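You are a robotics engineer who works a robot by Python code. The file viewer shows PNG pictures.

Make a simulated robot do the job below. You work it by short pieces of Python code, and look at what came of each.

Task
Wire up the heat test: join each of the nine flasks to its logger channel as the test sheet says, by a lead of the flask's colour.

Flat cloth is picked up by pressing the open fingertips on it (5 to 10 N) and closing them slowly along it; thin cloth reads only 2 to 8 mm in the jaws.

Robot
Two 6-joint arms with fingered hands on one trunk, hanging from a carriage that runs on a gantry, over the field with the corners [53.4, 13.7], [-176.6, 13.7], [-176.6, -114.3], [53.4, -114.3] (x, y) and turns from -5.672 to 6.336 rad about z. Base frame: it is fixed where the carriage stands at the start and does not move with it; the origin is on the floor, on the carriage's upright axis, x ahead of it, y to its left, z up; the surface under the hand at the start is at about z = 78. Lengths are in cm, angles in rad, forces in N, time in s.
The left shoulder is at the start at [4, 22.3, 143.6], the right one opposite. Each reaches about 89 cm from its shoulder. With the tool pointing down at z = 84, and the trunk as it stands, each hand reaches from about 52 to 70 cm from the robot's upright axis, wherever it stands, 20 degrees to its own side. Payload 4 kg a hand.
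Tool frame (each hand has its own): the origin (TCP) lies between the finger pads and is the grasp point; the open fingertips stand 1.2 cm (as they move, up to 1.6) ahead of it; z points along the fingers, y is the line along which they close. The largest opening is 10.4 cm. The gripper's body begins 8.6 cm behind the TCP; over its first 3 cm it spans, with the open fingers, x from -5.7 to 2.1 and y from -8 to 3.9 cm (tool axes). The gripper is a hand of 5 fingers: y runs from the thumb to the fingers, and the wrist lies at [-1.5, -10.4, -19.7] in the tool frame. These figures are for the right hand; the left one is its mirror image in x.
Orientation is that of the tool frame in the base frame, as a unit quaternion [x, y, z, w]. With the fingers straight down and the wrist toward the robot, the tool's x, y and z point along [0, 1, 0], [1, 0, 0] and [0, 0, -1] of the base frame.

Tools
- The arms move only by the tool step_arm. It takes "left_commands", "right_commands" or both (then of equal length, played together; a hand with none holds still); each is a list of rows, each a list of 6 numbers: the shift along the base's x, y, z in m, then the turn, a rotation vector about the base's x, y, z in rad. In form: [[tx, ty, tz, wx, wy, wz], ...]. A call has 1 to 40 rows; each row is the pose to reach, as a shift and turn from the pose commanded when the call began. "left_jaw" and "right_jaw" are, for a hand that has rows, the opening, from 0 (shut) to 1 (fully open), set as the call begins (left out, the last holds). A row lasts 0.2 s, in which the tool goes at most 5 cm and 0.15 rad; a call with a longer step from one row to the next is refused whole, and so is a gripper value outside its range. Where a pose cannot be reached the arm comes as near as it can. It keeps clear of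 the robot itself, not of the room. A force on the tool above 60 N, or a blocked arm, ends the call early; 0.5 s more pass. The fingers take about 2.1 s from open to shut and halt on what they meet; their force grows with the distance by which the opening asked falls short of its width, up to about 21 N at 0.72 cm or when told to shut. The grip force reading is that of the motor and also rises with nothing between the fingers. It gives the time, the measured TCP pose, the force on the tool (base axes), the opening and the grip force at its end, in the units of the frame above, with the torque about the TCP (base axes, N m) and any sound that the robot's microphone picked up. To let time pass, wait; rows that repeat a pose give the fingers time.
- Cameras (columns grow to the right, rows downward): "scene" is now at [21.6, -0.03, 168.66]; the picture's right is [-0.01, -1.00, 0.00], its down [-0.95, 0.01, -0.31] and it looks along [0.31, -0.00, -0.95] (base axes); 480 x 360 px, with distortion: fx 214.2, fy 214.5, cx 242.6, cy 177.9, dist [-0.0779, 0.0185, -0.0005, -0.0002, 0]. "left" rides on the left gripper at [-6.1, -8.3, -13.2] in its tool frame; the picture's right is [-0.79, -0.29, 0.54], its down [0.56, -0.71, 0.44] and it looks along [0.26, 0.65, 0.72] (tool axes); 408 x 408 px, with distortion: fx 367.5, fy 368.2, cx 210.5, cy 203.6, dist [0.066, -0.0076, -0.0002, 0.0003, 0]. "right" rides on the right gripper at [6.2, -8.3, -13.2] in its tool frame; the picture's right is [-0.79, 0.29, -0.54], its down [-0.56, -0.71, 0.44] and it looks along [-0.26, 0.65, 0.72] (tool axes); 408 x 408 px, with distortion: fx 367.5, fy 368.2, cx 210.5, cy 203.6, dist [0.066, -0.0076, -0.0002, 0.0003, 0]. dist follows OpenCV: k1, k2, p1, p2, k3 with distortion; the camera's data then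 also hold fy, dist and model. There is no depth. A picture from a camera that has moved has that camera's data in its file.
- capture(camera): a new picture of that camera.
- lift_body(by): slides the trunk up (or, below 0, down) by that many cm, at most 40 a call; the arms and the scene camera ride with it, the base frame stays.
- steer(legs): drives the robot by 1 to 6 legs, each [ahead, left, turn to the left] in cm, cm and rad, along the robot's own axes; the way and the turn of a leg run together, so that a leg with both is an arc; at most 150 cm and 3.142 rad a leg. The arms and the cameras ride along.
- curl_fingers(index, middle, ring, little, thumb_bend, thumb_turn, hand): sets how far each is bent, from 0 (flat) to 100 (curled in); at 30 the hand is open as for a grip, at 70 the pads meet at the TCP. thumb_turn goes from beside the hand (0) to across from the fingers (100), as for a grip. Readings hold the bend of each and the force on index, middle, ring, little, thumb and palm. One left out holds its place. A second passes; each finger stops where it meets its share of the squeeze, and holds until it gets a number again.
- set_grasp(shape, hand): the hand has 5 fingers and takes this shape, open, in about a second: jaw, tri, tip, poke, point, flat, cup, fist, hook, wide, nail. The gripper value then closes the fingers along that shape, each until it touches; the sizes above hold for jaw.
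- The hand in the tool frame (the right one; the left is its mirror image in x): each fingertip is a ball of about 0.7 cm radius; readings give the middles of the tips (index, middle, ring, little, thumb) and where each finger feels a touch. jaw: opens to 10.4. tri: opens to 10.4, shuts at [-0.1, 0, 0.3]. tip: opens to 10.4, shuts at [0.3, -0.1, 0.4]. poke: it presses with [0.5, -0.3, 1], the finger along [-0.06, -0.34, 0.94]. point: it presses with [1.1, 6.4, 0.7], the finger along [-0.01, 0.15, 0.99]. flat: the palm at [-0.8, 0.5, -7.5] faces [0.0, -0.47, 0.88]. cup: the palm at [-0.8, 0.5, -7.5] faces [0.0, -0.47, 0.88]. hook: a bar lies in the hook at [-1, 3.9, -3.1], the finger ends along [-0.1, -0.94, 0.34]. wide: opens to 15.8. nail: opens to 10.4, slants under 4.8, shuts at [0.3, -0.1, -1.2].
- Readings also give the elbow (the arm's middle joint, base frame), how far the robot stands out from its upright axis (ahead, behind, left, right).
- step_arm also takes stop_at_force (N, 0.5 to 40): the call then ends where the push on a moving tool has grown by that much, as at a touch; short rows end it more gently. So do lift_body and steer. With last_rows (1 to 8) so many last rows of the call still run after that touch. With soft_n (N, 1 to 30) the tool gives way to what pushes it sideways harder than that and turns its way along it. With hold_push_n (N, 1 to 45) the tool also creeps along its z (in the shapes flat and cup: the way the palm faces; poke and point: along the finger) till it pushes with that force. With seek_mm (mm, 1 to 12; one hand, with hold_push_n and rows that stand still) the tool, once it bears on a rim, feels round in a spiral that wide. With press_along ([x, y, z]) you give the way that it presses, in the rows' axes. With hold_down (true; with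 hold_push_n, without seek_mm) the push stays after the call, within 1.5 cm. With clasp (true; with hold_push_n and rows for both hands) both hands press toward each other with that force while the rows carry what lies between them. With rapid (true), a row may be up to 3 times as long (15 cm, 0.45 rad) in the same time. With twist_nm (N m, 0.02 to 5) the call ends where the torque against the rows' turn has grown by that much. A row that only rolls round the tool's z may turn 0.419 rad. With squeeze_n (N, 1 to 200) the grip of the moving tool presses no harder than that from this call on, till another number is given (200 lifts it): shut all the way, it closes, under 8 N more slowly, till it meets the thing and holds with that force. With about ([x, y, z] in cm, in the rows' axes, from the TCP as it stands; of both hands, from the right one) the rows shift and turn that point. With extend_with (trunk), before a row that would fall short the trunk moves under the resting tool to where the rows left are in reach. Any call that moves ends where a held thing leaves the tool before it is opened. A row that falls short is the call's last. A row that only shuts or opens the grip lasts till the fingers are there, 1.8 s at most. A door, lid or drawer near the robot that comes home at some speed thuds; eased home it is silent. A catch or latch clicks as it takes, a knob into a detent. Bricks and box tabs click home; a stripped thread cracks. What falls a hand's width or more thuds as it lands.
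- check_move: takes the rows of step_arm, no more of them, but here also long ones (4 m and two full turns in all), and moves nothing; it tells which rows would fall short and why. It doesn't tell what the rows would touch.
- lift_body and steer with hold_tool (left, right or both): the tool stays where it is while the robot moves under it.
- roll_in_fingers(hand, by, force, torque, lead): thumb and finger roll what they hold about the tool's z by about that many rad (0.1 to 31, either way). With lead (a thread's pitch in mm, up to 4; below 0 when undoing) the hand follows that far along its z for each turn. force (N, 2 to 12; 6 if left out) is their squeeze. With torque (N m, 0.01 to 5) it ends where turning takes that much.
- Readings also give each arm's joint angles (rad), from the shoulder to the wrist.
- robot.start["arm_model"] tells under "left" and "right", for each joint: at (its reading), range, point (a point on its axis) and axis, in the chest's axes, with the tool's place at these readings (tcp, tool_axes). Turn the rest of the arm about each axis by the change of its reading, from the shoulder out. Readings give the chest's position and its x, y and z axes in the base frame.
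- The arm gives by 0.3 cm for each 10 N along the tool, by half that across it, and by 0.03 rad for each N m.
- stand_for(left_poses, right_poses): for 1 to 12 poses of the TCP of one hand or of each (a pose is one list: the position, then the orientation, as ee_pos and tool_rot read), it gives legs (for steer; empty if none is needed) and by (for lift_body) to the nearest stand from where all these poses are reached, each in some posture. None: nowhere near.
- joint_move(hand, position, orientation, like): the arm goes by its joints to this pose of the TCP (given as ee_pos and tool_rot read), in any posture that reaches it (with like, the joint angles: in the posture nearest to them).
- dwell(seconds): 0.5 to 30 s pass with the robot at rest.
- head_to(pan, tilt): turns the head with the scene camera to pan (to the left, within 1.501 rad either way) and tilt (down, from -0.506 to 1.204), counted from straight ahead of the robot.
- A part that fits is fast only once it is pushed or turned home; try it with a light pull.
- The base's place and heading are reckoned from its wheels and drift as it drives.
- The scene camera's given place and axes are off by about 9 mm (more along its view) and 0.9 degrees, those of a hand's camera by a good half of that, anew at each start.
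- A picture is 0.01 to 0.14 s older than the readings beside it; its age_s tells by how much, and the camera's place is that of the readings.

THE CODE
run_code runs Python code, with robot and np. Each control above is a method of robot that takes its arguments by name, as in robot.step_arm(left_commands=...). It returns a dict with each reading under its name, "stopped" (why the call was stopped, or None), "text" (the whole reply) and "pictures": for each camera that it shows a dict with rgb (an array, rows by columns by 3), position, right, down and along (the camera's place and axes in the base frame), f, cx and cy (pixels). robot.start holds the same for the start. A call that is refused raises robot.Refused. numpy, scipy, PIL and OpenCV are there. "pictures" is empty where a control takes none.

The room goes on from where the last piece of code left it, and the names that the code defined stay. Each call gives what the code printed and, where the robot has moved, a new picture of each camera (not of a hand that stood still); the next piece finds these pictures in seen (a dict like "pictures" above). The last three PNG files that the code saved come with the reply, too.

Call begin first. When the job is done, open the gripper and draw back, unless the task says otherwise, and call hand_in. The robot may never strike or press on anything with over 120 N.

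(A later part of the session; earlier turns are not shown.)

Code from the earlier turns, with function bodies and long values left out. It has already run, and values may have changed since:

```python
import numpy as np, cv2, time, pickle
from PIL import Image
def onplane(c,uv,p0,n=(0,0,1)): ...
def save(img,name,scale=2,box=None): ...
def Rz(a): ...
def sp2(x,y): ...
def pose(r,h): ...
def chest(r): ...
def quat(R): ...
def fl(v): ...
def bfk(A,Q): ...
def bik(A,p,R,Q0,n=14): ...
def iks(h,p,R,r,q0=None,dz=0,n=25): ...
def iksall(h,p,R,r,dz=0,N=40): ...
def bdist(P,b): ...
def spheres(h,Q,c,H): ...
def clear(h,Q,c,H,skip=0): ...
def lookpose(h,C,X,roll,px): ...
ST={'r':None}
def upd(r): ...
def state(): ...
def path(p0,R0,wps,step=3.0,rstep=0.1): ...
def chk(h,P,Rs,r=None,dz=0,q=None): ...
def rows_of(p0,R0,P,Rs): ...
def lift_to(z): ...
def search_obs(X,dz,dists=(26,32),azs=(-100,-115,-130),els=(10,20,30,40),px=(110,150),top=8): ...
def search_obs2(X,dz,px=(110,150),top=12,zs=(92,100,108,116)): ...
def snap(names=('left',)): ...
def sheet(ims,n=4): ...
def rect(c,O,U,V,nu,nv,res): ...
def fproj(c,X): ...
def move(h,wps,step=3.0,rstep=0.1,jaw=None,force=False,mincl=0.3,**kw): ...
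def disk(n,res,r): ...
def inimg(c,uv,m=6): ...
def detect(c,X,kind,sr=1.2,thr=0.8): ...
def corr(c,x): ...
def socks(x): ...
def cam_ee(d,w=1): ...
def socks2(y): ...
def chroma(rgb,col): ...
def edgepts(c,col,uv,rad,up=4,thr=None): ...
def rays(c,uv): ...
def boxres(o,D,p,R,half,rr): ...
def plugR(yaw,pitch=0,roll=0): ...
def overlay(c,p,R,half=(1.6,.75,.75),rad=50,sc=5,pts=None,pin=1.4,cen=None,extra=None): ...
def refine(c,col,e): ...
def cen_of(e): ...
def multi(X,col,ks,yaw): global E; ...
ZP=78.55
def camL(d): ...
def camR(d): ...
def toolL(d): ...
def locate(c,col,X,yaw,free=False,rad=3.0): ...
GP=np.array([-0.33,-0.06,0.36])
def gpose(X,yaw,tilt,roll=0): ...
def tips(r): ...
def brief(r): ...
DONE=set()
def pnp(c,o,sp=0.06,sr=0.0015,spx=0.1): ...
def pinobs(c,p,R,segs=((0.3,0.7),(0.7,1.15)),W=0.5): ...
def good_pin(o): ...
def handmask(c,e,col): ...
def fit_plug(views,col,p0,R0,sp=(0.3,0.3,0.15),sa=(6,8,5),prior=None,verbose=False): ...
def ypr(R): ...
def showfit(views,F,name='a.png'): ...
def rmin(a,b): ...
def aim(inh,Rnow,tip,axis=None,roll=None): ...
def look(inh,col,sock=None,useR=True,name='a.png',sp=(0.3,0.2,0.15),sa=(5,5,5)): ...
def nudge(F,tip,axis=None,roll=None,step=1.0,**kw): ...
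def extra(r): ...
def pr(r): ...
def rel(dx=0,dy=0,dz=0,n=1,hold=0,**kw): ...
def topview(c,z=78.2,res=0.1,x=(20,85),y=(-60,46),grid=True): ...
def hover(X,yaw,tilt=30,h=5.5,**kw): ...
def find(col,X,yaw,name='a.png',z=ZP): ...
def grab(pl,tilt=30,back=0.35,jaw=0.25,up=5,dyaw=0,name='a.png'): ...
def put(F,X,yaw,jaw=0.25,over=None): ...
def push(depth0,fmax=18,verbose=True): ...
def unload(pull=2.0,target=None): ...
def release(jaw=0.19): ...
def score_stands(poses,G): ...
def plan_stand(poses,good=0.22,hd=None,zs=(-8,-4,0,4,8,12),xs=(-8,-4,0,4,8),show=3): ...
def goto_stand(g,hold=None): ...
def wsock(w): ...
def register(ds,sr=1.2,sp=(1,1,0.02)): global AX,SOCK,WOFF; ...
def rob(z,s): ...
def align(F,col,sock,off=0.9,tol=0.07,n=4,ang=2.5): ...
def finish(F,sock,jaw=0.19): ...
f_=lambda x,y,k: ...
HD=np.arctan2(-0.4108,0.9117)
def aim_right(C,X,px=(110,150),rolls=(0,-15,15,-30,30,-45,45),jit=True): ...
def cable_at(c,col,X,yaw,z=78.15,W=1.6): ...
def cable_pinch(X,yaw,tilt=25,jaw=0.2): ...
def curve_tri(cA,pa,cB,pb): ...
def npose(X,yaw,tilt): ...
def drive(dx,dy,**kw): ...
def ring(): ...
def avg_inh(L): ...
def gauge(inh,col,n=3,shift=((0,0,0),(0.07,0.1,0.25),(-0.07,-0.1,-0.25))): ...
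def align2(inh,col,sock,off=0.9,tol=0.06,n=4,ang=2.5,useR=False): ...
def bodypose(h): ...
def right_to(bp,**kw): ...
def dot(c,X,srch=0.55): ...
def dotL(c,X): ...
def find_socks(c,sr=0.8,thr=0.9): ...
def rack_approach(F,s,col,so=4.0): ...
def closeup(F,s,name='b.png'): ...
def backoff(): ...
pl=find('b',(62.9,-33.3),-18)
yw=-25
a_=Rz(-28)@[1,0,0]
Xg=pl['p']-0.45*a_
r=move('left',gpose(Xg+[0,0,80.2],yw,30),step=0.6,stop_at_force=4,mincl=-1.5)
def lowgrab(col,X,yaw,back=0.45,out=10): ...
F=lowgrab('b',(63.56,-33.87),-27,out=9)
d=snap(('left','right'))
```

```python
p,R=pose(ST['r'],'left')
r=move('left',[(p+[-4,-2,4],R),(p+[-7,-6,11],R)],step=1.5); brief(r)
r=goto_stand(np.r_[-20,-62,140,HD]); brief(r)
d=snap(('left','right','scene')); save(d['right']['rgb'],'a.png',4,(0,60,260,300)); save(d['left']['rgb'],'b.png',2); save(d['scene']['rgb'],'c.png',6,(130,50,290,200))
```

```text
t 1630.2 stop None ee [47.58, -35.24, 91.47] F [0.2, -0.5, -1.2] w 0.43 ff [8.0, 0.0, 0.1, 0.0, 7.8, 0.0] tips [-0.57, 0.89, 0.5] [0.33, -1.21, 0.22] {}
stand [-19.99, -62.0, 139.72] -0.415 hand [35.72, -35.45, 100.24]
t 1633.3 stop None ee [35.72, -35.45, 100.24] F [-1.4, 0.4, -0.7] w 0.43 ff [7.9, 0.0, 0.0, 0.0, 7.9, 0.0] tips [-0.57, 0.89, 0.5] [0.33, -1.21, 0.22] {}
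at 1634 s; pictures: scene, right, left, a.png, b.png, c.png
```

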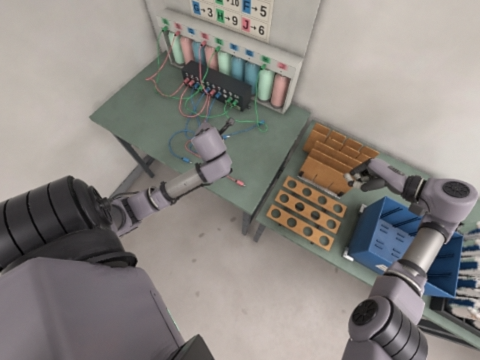

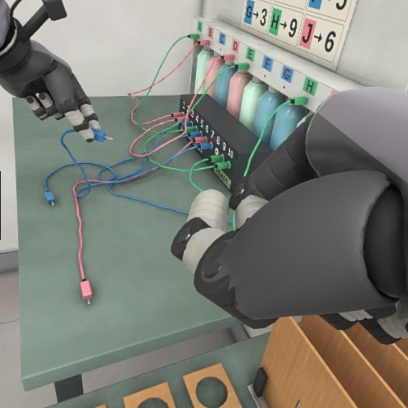

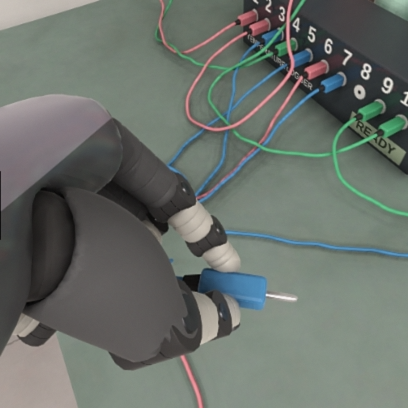

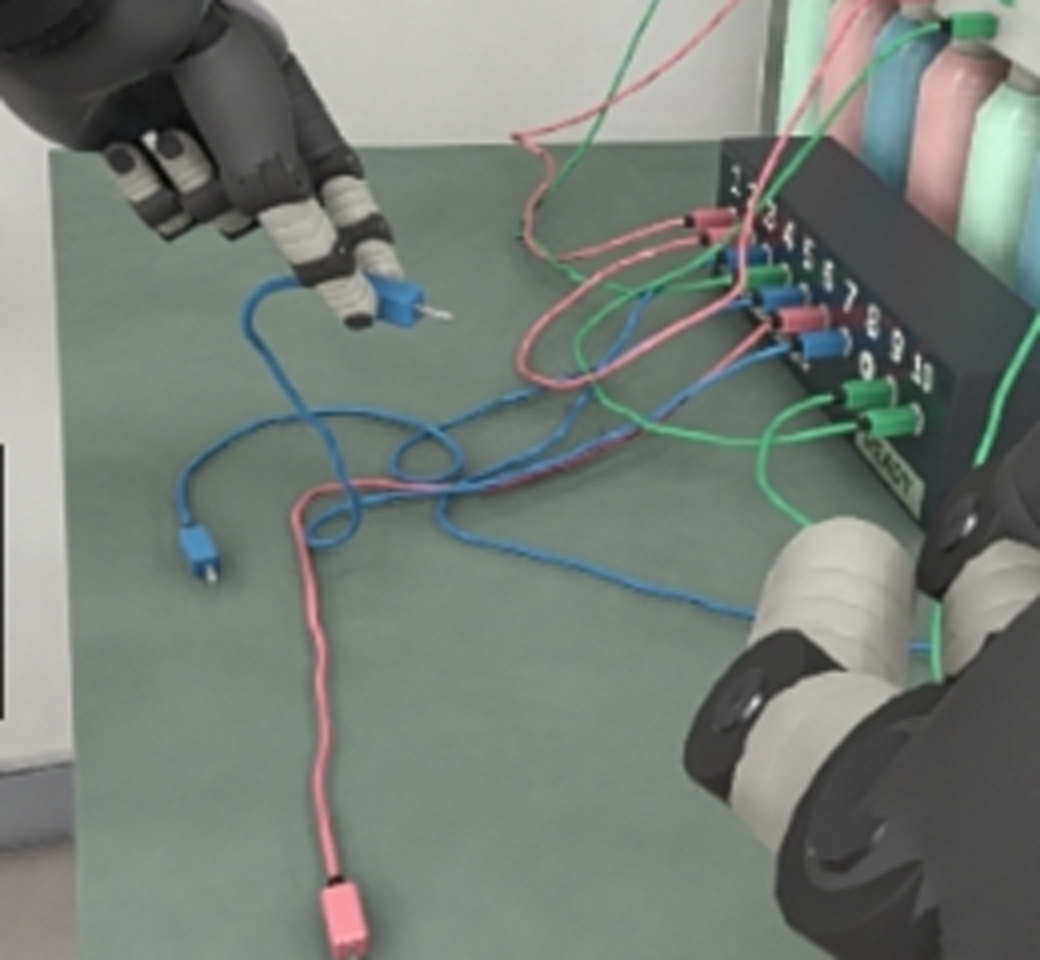

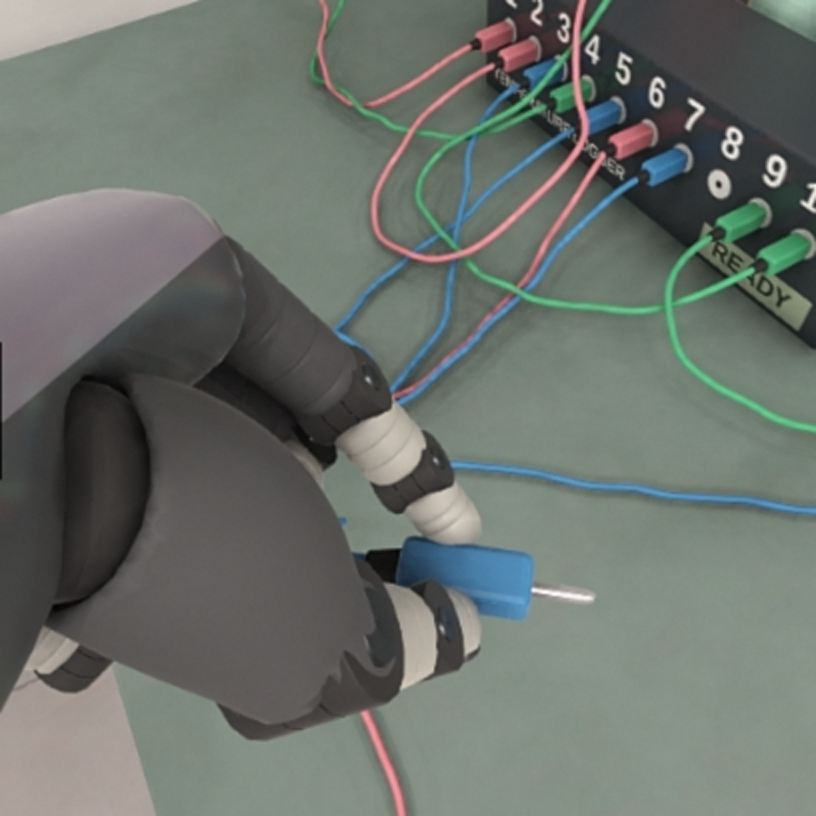

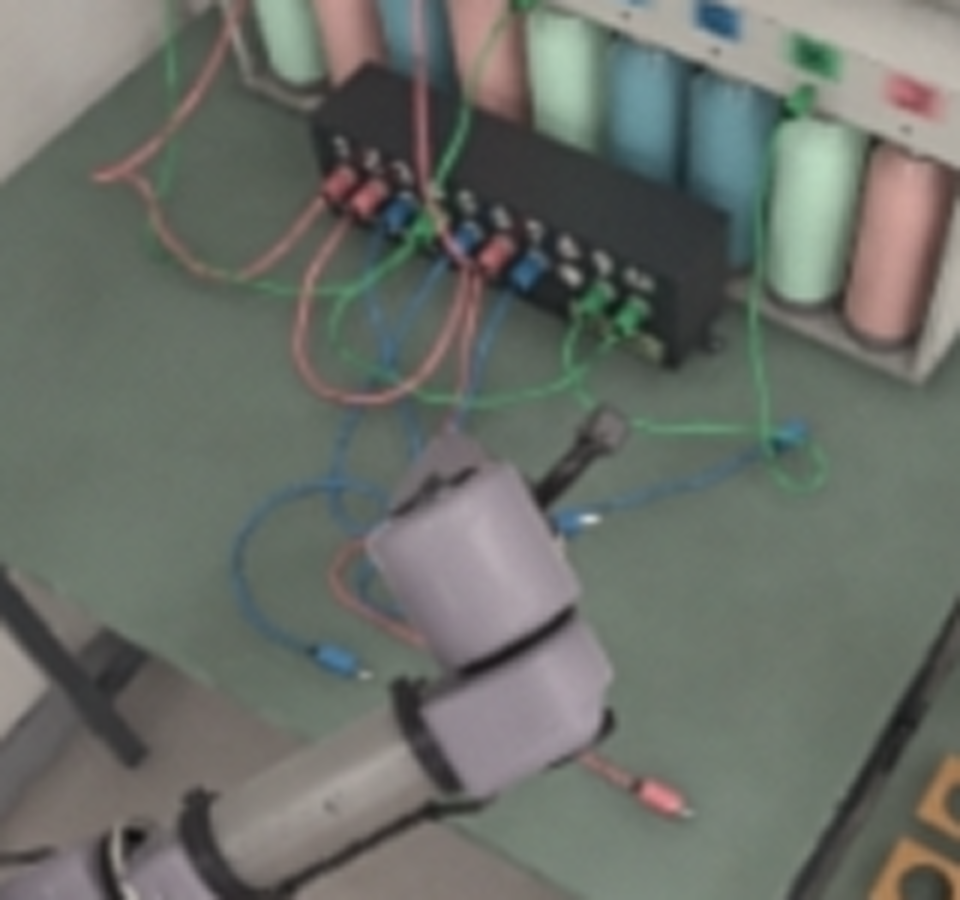

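```python
r=goto_stand(np.r_[-10,-74,138,HD]); brief(r)
d=snap(('left','right','scene')); save(d['right']['rgb'],'a.png',4,(0,50,260,290)); save(d['scene']['rgb'],'c.png',6,(100,40,260,190))
```

```text
stand [-9.58, -74.05, 138.17] -0.413 hand [46.14, -47.52, 98.54]
t 1636.5 stop None ee [46.14, -47.52, 98.54] F [1.1, -0.2, 0.5] w 0.43 ff [8.0, 0.1, 0.0, 0.0, 7.9, 0.0] tips [-0.57, 0.89, 0.5] [0.33, -1.21, 0.22] {}
at 1637 s; pictures: scene, right, left, a.png, c.png
```

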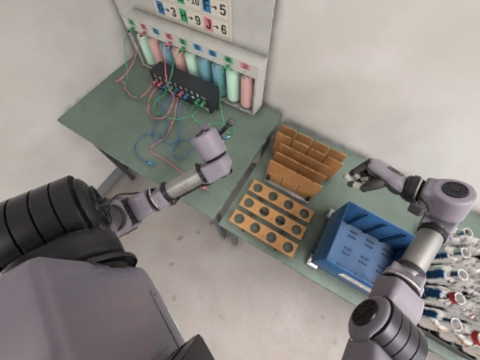

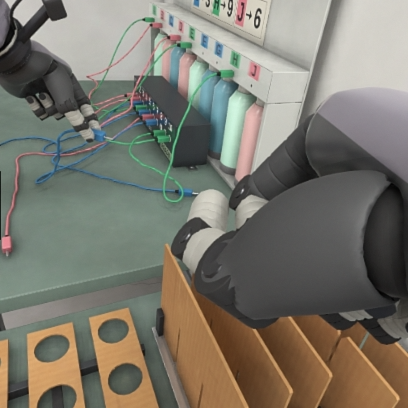

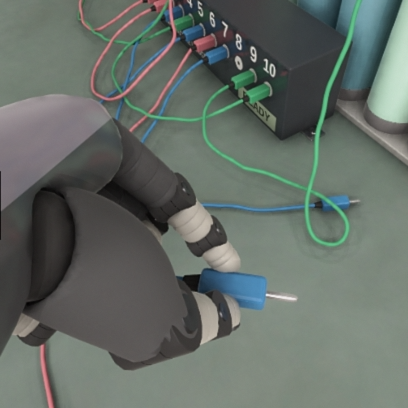

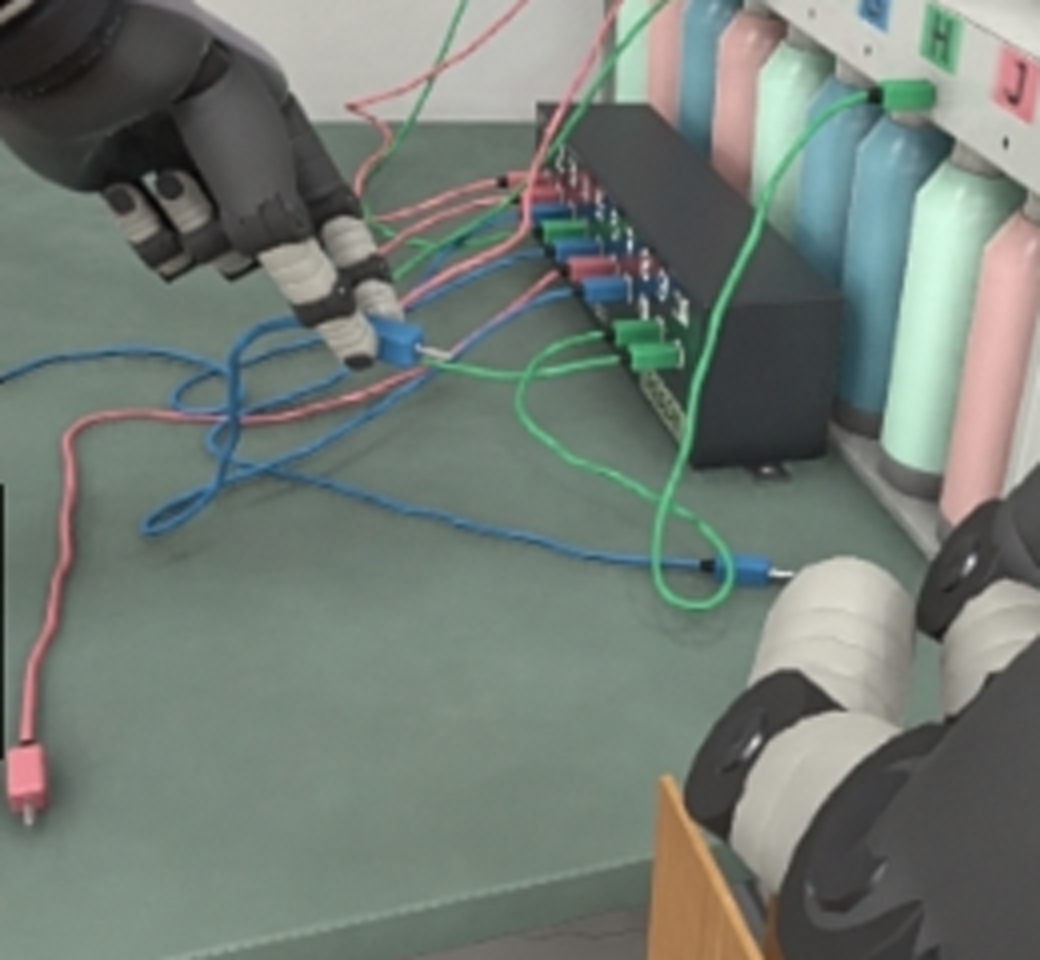

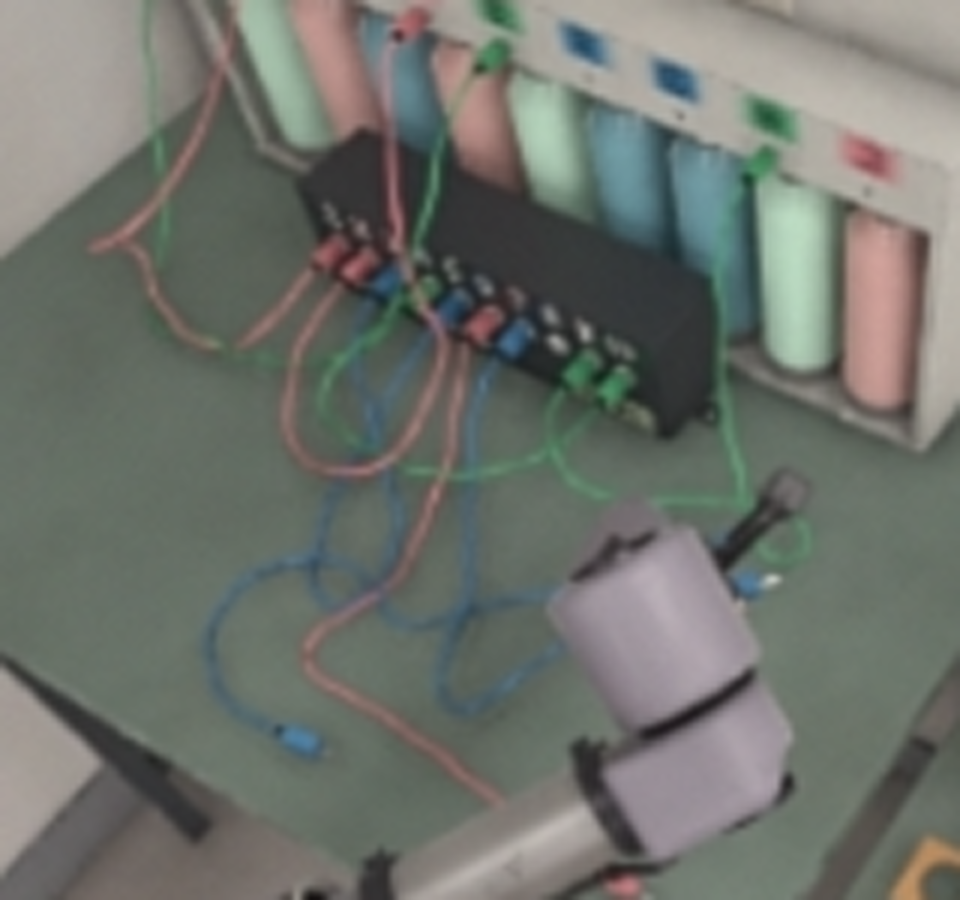

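```python
r=goto_stand(np.r_[-10,-70,130,HD])
r=move('left',[gpose((50,-46,83),-25,30)],step=1.5); brief(r)
F=look(F['inh'],'b',None,useR=False,sp=(0.3,0.15,0.15),sa=(4,5,8),name=None)
put(F,(50.5,-46.5),-38,jaw=0.25)
hover((50.5,-46.5),-38,h=6)
pl=find('b',(50.5,-46.5),-38)
```

```text
stand [-10.07, -70.03, 130.15] -0.413 hand [45.52, -43.5, 90.48]
t 1641.4 stop None ee [49.5, -45.74, 83.0] F [-1.0, -0.3, -0.3] w 0.43 ff [7.8, 0.1, 0.0, 0.0, 7.7, 0.0] tips [-0.57, 0.89, 0.5] [0.33, -1.21, 0.22] {}
   plug from pinch [ 0.47 -0.01 -0.54]
socks L 0 0 [0. 0. 0.] R 3 0.09 | change [ 0.    0.01  0.01  1.24 -0.88  0.58] ypr [-39.1  -1.    7.2] sd [0.01 0.04 0.14] pins [[0.01, 0.0]] ff 7.8 7.9 F [0.23, 0.23, 0.02]
STOPPED stopped in row 10 (left hand): the force on the tool changed by as much as was asked; the commanded pose now lies on the row's line, as far along as the tool got
tips z [78.943 78.945]
plug [ 50.5  -46.89  78.55] -49.1 inliers 0.99
at 1651 s; pictures: scene, right, left, a.png
```

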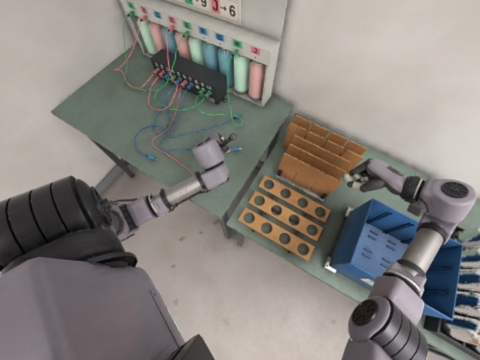

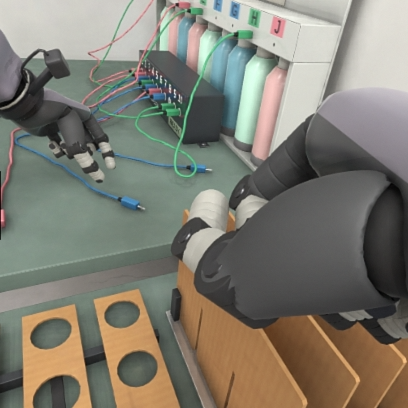

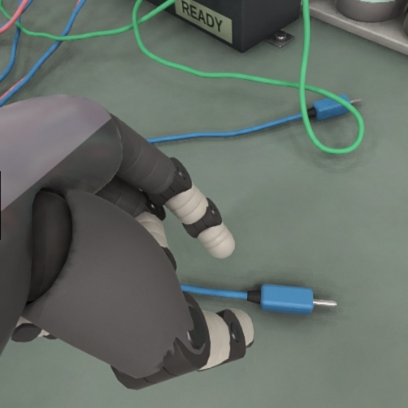

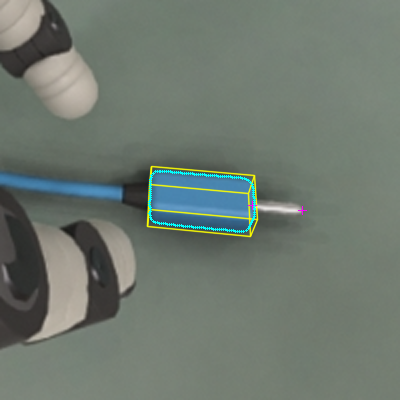

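```python
F=grab(pl,jaw=0.24,up=7,back=0.45,dyaw=0)
p,R=F['tool']
T0=aim(F['inh'],R,np.r_[54,-40,92],roll=0)
r=move('left',[T0],step=1.5); brief(r)
r=goto_stand(np.r_[-22,-50,140,HD]); brief(r)
r=goto_stand(np.r_[-18,-22,142,HD]); brief(r)
d=snap(('left','right','scene')); save(d['right']['rgb'],'b.png',2); save(d['scene']['rgb'],'c.png',5,(170,50,370,220))
```

```text
STOPPED stopped in row 12 (left hand): the force on the tool changed by as much as was asked; the commanded pose now lies on the row's line, as far along as the tool got
tips z [78.79 79.05]
t 1658.0 stop None ee [50.05, -46.18, 79.12] F [-0.55, -0.99, 4.34] w 0.53 ff [14.3, 0.0, 0.0, 0.1, 19.1, 0.0] tips [-0.54, 0.76, 0.4] [0.14, -1.28, 0.28] {}
on table [ 50.45 -46.9   78.54] [-55.6  -0.4   3. ] in hand [-0.333 -0.339  0.967] [-0.801 -0.326  0.502]
t 1661.1 stop None ee [49.92, -46.26, 86.05] F [1.0, -0.3, 0.1] w 0.61 ff [7.3, 0.0, 0.0, 0.0, 7.3, 0.0] tips [-0.68, 0.86, 0.5] [-0.12, -1.33, 0.27] {}
   plug from pinch [ 0.42 -0.05 -0.55]
socks L 0 0 [0. 0. 0.] R 3 0.09 | change [ 0.04  0.06 -0.02 -0.02 -0.66  1.24] ypr [-54.3   0.1   3.1] sd [0.01 0.04 0.11] pins [[0.0, 0.0]] ff 7.0 7.0 F [0.16, -0.08, -0.46]
t 1664.1 stop None ee [50.26, -39.75, 92.58] F [0.2, 0.1, -1.7] w 0.55 ff [7.1, 0.0, 0.1, 0.1, 6.9, 0.0] tips [-0.53, 0.84, 0.4] [-0.01, -1.34, 0.28] {}
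stand [-21.98, -50.16, 139.99] -0.409 hand [38.24, -19.56, 102.38]
t 1668.0 stop None ee [38.24, -19.56, 102.38] F [0.0, 0.2, 0.7] w 0.57 ff [7.7, 0.0, 0.0, 0.1, 7.6, 0.0] tips [-0.53, 0.84, 0.4] [0.15, -1.4, 0.24] {}
stand [-17.79, -21.8, 141.74] -0.405 hand [42.15, 8.99, 104.39]
t 1671.3 stop None ee [42.15, 8.99, 104.39] F [0.1, 0.3, 0.1] w 0.57 ff [7.9, 0.0, 0.0, 0.0, 8.1, 0.0] tips [-0.53, 0.84, 0.4] [0.0, -1.36, 0.36] {}
at 1672 s; pictures: scene, right, left, a.png, b.png, c.png
```

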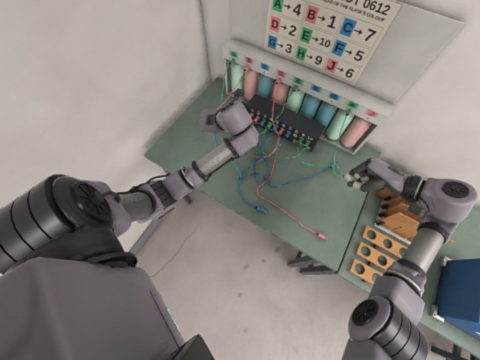

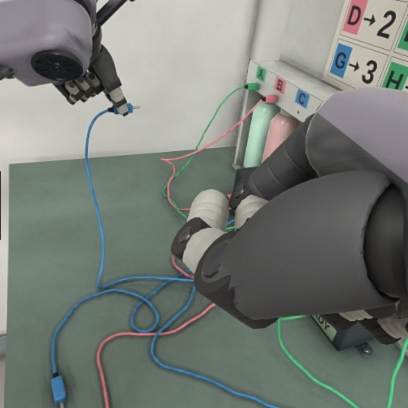

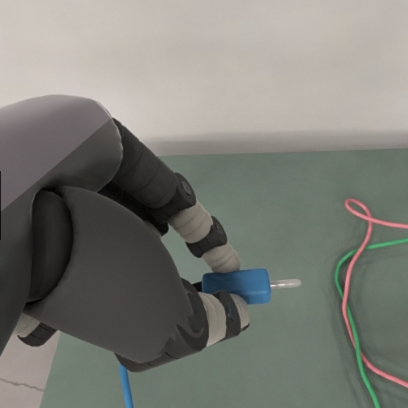

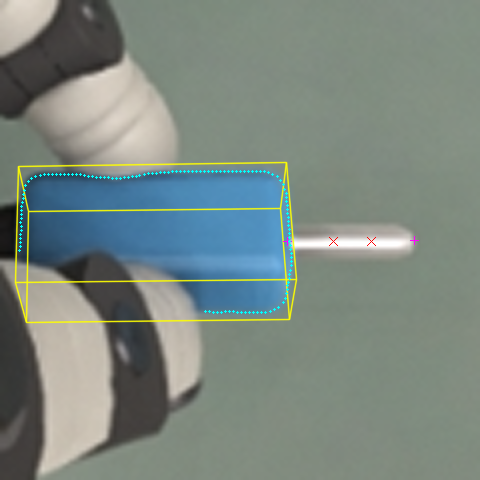

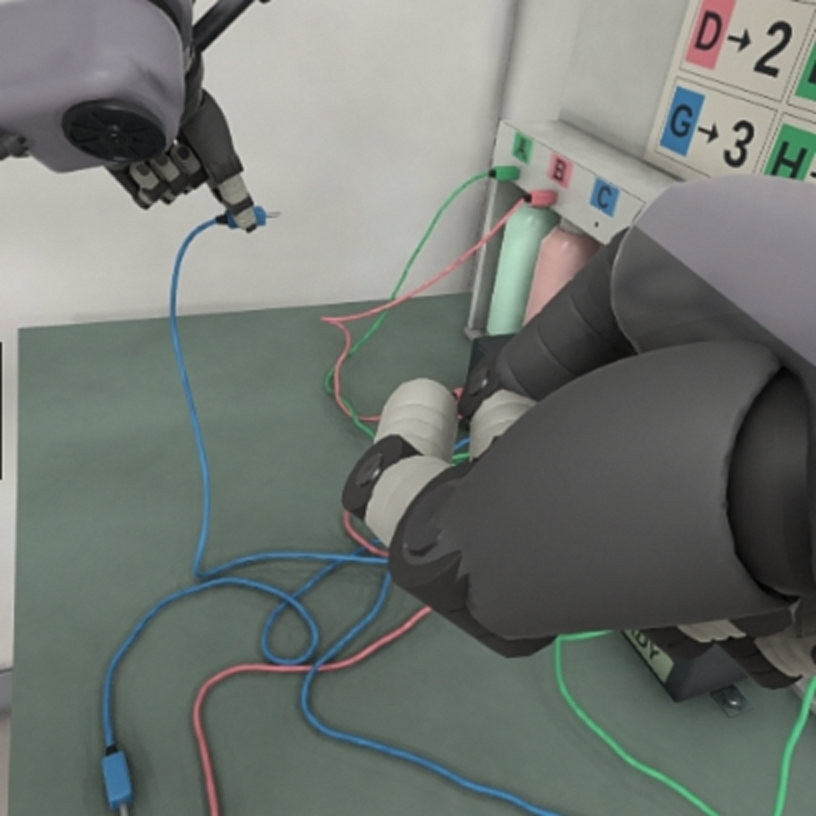

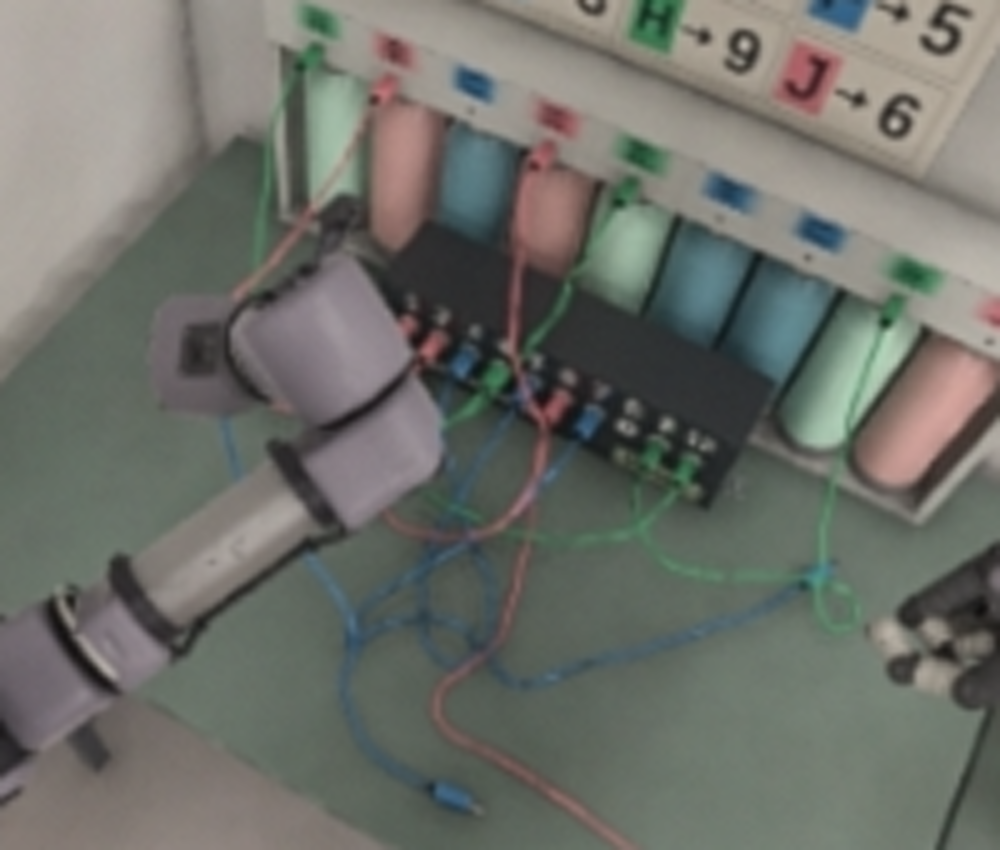

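```python
p,R=pose(ST['r'],'left'); move('left',(p+[-2,-8,0],R),step=2)
r=goto_stand(np.r_[4,-13.5,142,HD]); brief(r)
F=rack_approach(F,'C','b',so=3.4); INH=F['inh']
```

```text
stand [3.94, -13.62, 141.79] -0.405 hand [62.02, 9.05, 104.29]
t 1675.4 stop None ee [62.02, 9.05, 104.29] F [-0.1, 0.3, -0.3] w 0.48 ff [7.0, 0.0, 0.0, 0.0, 7.1, 0.0] tips [-0.53, 0.84, 0.4] [-0.02, -1.45, 0.37] {}
registered [-0.015  0.011 -0.003] sd [0.054 0.046 0.002] n [1, 2] max res 1.1
   plug from pinch [ 0.43  0.01 -0.5 ]
socks L 1 0.0 [-0.01  0.01  0.  ] R 2 0.02 | change [ 0.07 -0.02  0.01  0.62 -2.79  3.9 ] ypr [4.  3.2 3.7] sd [0.01 0.02 0.04] pins [[-0.0, 0.0], [0.0, -0.0]] ff 7.2 7.1 F [-0.13, -0.3, -0.05]
   tip - socket [-3.442  0.188  0.177]
   plug from pinch [ 0.43  0.   -0.5 ]
socks L 1 0.0 [-0.02  0.01  0.01] R 2 0.02 | change [ 0.   -0.    0.    0.22 -0.2  -0.02] ypr [3.9 3.4 4. ] sd [0.01 0.02 0.04] pins [[-0.0, 0.01], [0.01, -0.0]] ff 7.2 7.2 F [-0.14, -0.29, 0.05]
   tip - socket [-3.439  0.187  0.19 ]
   plug from pinch [ 0.43  0.   -0.51]
socks L 1 0.01 [ 0.06  0.03 -0.03] R 2 0.02 | change [ 0.    0.   -0.    0.34 -1.01 -0.21] ypr [-0.7  1.   4.1] sd [0.01 0.02 0.04] pins [[-0.0, 0.01], [0.02, -0.02]] ff 7.2 7.2 F [0.15, 0.28, 0.0]
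   tip - socket [-3.073 -0.047  0.071]
at 1681 s; pictures: scene, right, left, c.png, b.png
```

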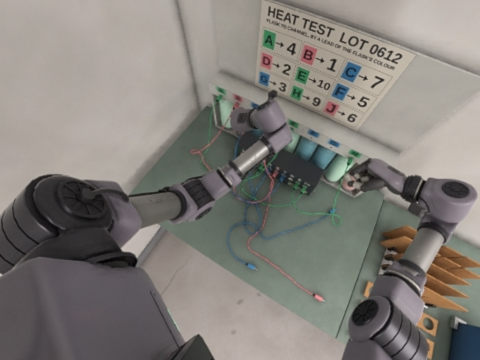

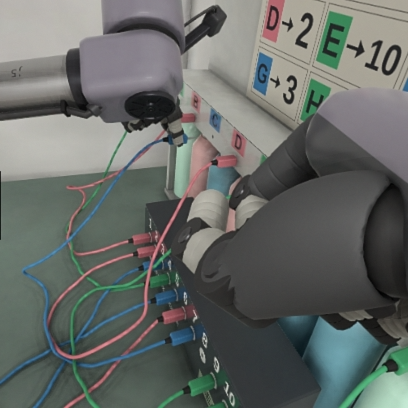

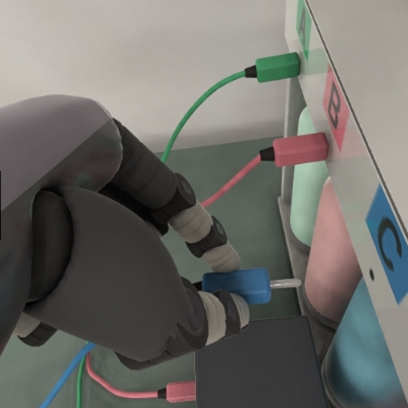

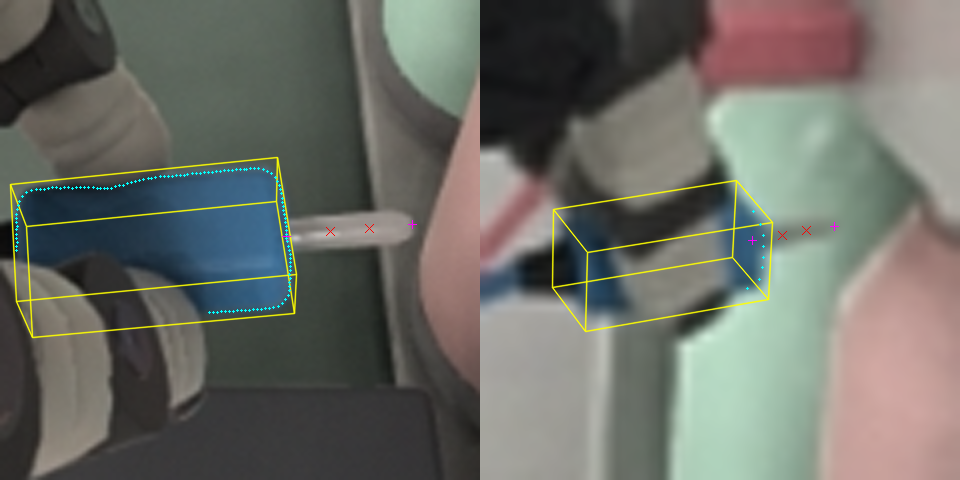

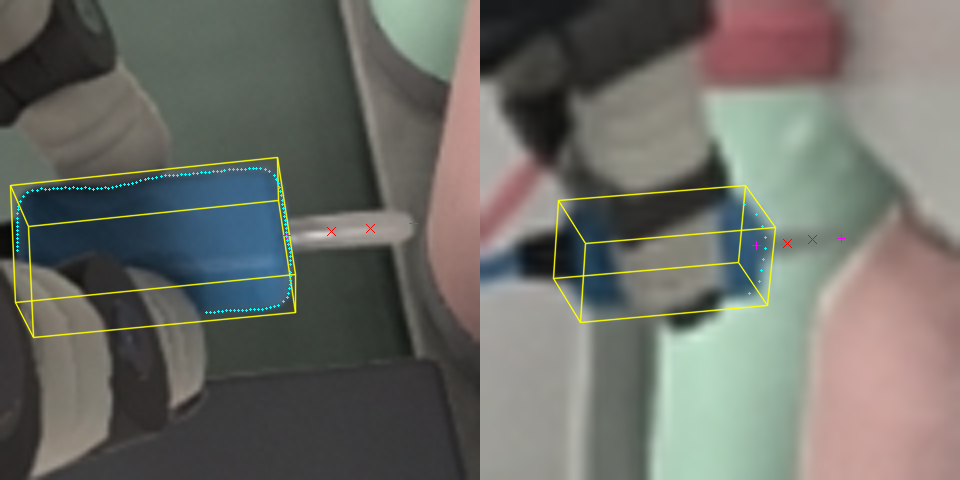

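```python
F=align2(INH,'b','C',tol=0.08,n=3); closeup(F,'C')
```

```text
plug from pinch [ 0.43  0.   -0.51]
socks L 1 0.01 [ 0.07  0.03 -0.03] R 2 0.02 | change [ 0.   -0.    0.   -0.07 -0.01  0.02] ypr [-0.7  1.   4. ] sd [0.01 0.02 0.03] pins [[-0.0, 0.01]] ff 7.3 7.2 F [-0.21, -0.21, -0.14]
   tip - socket [-3.073 -0.056  0.071]
   plug from pinch [ 0.42 -0.   -0.51]
socks L 1 0.01 [ 0.09 -0.08 -0.01] R 2 0.02 | change [-0.01 -0.   -0.    0.02 -0.    0.19] ypr [-0.6  0.9  4.2] sd [0.01 0.02 0.03] pins [[-0.0, 0.0]] ff 7.1 7.3 F [-0.23, -0.25, -0.23]
   tip - socket [-0.885  0.027  0.029]
at 1683 s; pictures: scene, left, a.png, b.png
```

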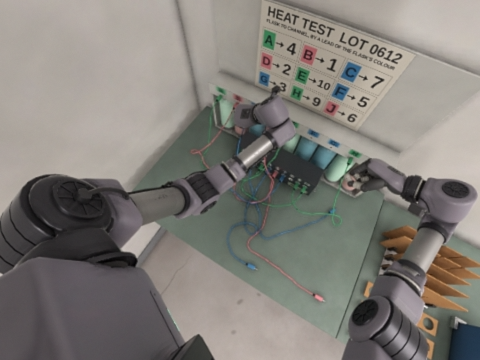

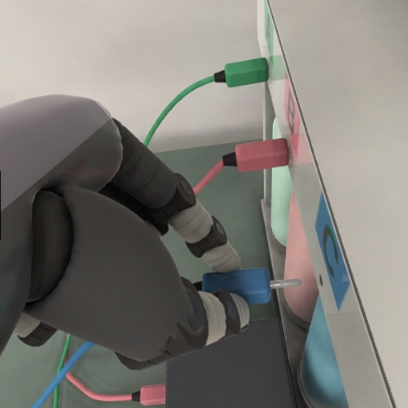

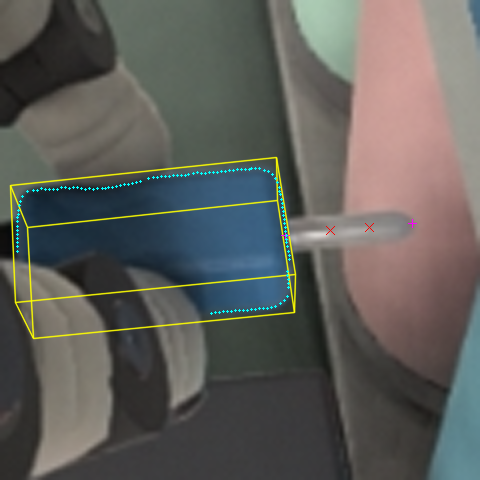

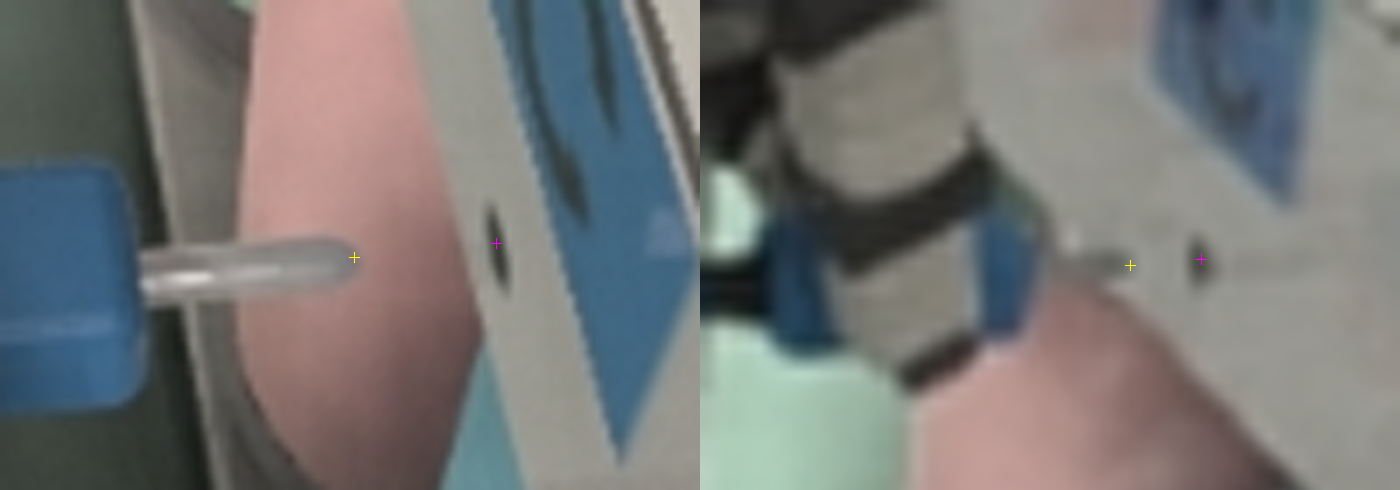

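```python
rel(0,-0.02,-0.01,hold=1)
ok=finish(F,'C',jaw=0.22); print(ok,DONE)
if ok:
    backoff()
    r=goto_stand(np.r_[-18,-22,142,HD])
    move('left',gpose((40,3,103),-15,30),step=2)
    r=goto_stand(np.r_[-14,-64,142,HD])
    r=goto_stand(np.r_[-6,-64,131,HD])
    move('left',gpose((55.5,-38.5,85),-22,30),step=2)
    d=snap(('left','right','scene')); save(d['right']['rgb'],'b.png',4,(40,90,260,270)); Image.fromarray(topview(camL(d),res=0.03,x=(48,74),y=(-50,-24))).save('a.png')
```

```text
0.22:-0.1,-0.2,-0.4 | 0.18:-0.1,-0.1,-0.3 | 0.58:-2.0,0.7,-0.1 | 0.74:-3.6,0.6,0.4 | 0.94:-5.6,0.4,0.0 | 1.06:-8.8,0.0,1.1 | 1.19:-12.9,-0.5,1.0 | 1.57:-10.6,-0.8,-0.1 snap | 1.68:-15.1,-0.6,2.5
75.18:-8.8,0.1,-0.8 | 75.15:-4.0,-0.6,-1.2 | 74.96:0.3,-0.9,0.9 | 75.06:3.7,0.6,-0.3
True {'6', '3', '7', '4', '9', 'E', 'D', 'A', '1', 'B', '2', 'H', '5', '10', 'C'}
stand [-18.09, -22.27, 141.8] -0.414 hand [46.7, -0.27, 107.5]
stand [-13.94, -64.23, 141.73] -0.405 hand [43.65, -38.34, 103.16]
stand [-5.98, -64.12, 131.1] -0.404 hand [51.53, -38.17, 92.58]
at 1715 s; pictures: scene, right, left, b.png, a.png
```

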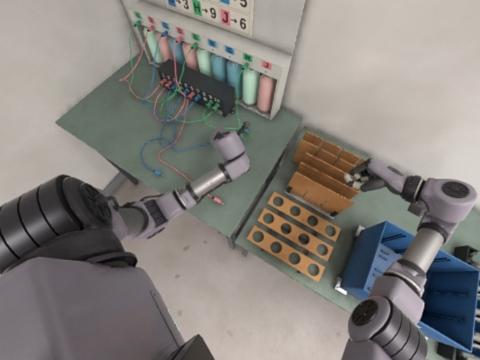

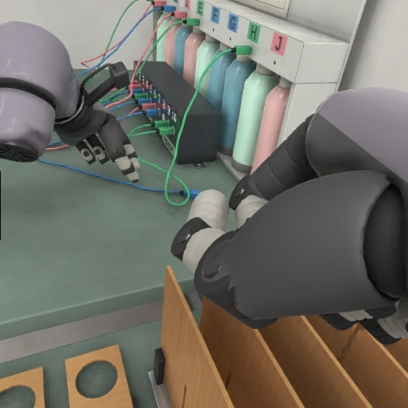

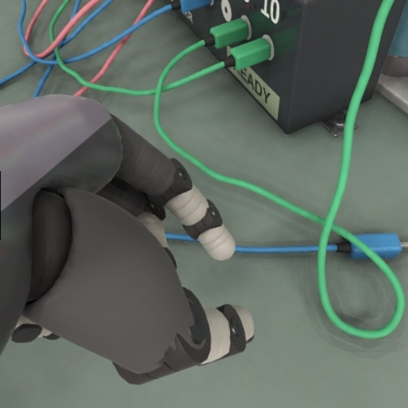

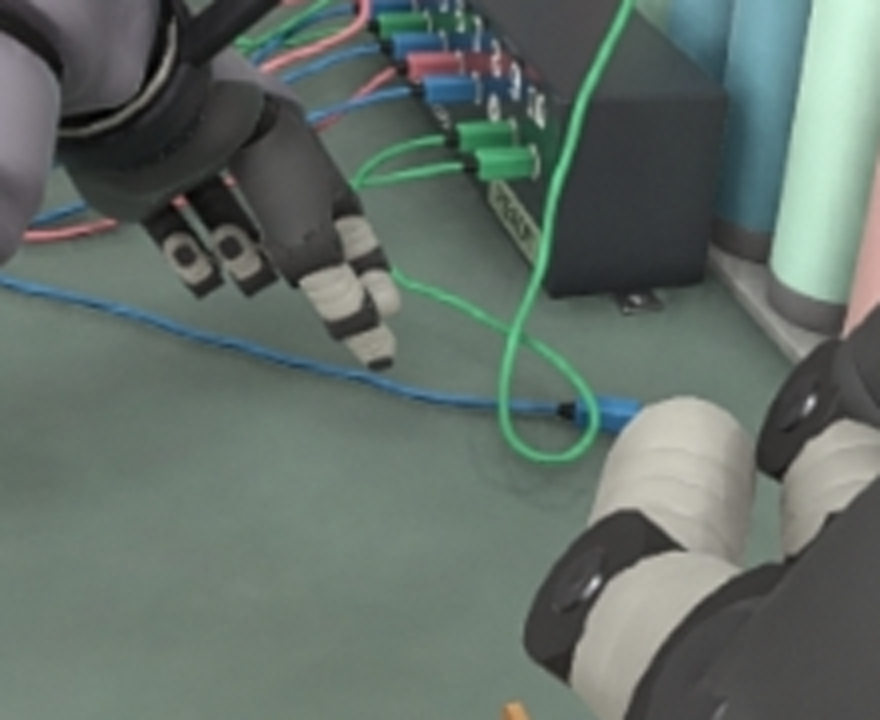

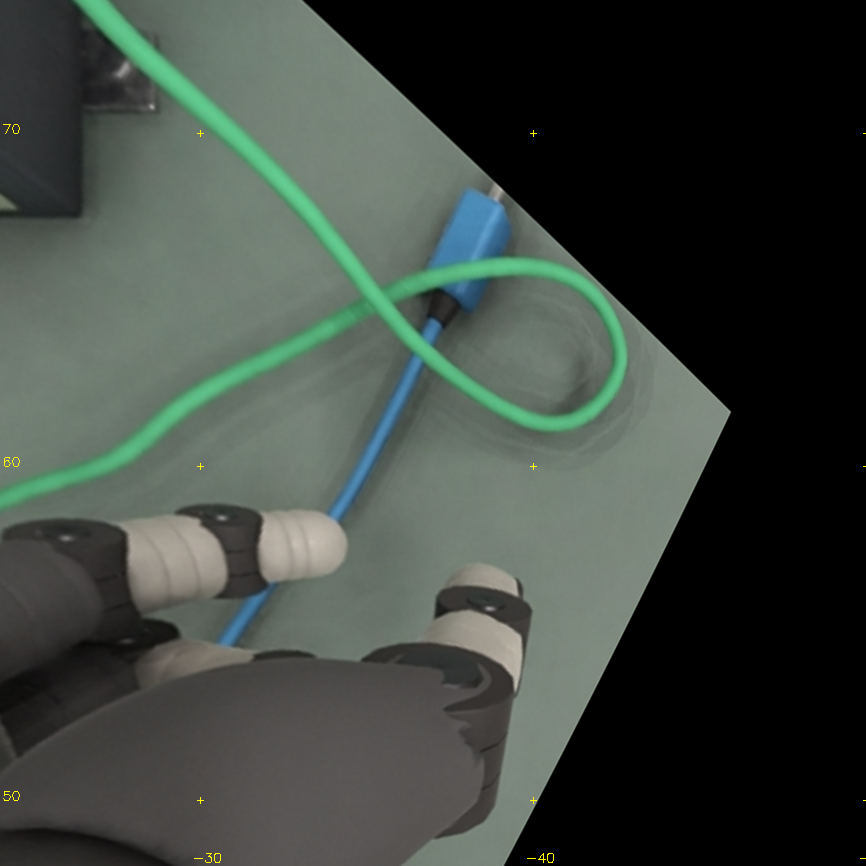

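```python
c=camL(d)
X1=onplane(c,fproj(c,np.array([55.5,-31.3,78.15]))[0],np.array([0,0,78.15]),np.array([0,0,1.]))
move('left',gpose((52,-35,84),-28,28),step=2)
d=snap(('left',)); c=camL(d)
Image.fromarray(topview(c,res=0.02,x=(50,64),y=(-40,-26))).save('a.png')
```

```text
at 1717 s; pictures: scene, left, a.png
```

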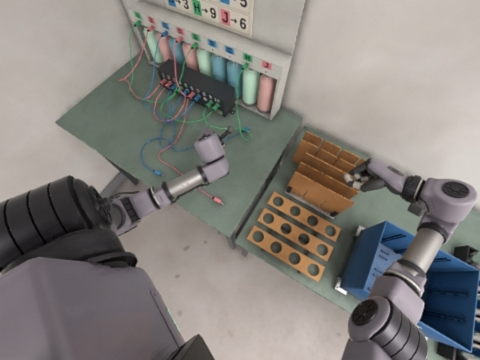

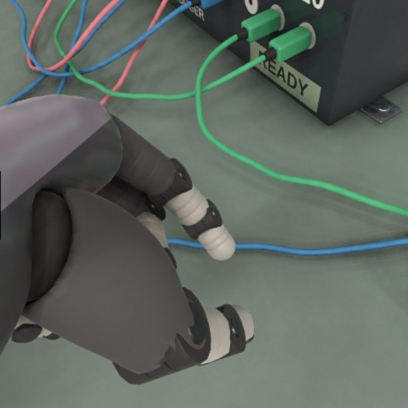

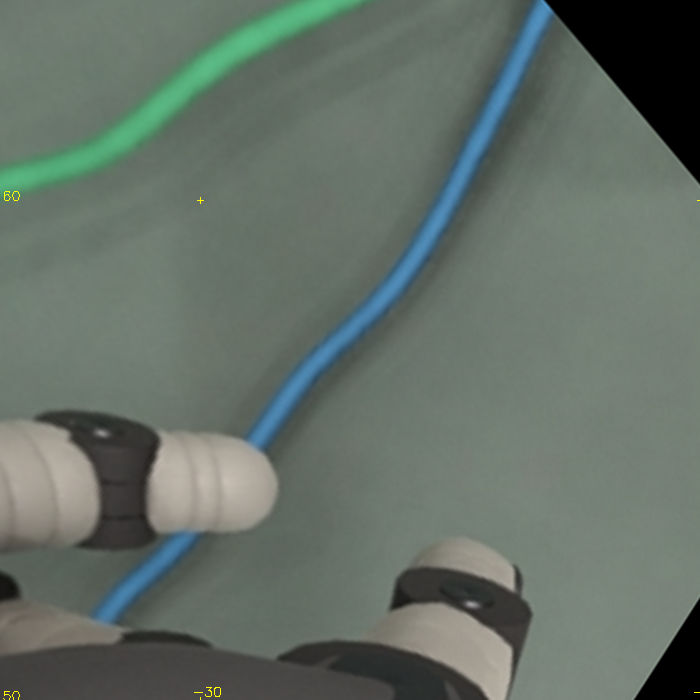

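```python
cable_pinch((55.3,-31.3),-36,tilt=25,jaw=0.16)
r=rel(-4,0.5,0,n=8,hold=1); brief(r); print(tips(r))
d=snap(('left','right')); save(d['right']['rgb'],'b.png',4,(40,90,260,270))
```

```text
STOPPED stopped in row 12 (left hand): the force on the tool changed by as much as was asked; the commanded pose now lies on the row's line, as far along as the tool got
tips z [78.991 79.025]
t 1725.4 stop None ee [54.81, -31.23, 79.31] F [-0.53, -1.78, 5.57] w 0.03 ff [0.0, 0.0, 0.0, 0.1, 11.0, 0.0] tips [-0.59, 0.22, 0.34] [0.07, -0.56, 0.47] {}
t 1727.4 stop None ee [51.13, -30.7, 79.23] F [2.5, 0.1, 5.8] w 0.03 ff [0.1, 0.1, 0.1, 0.0, 0.0, 0.1] tips [-0.59, 0.4, 0.42] [-0.03, -0.48, 0.46] {}
[[ 51.939 -30.62   79.074]
 [ 51.137 -31.253  78.86 ]]
at 1728 s; pictures: scene, left, b.png
```

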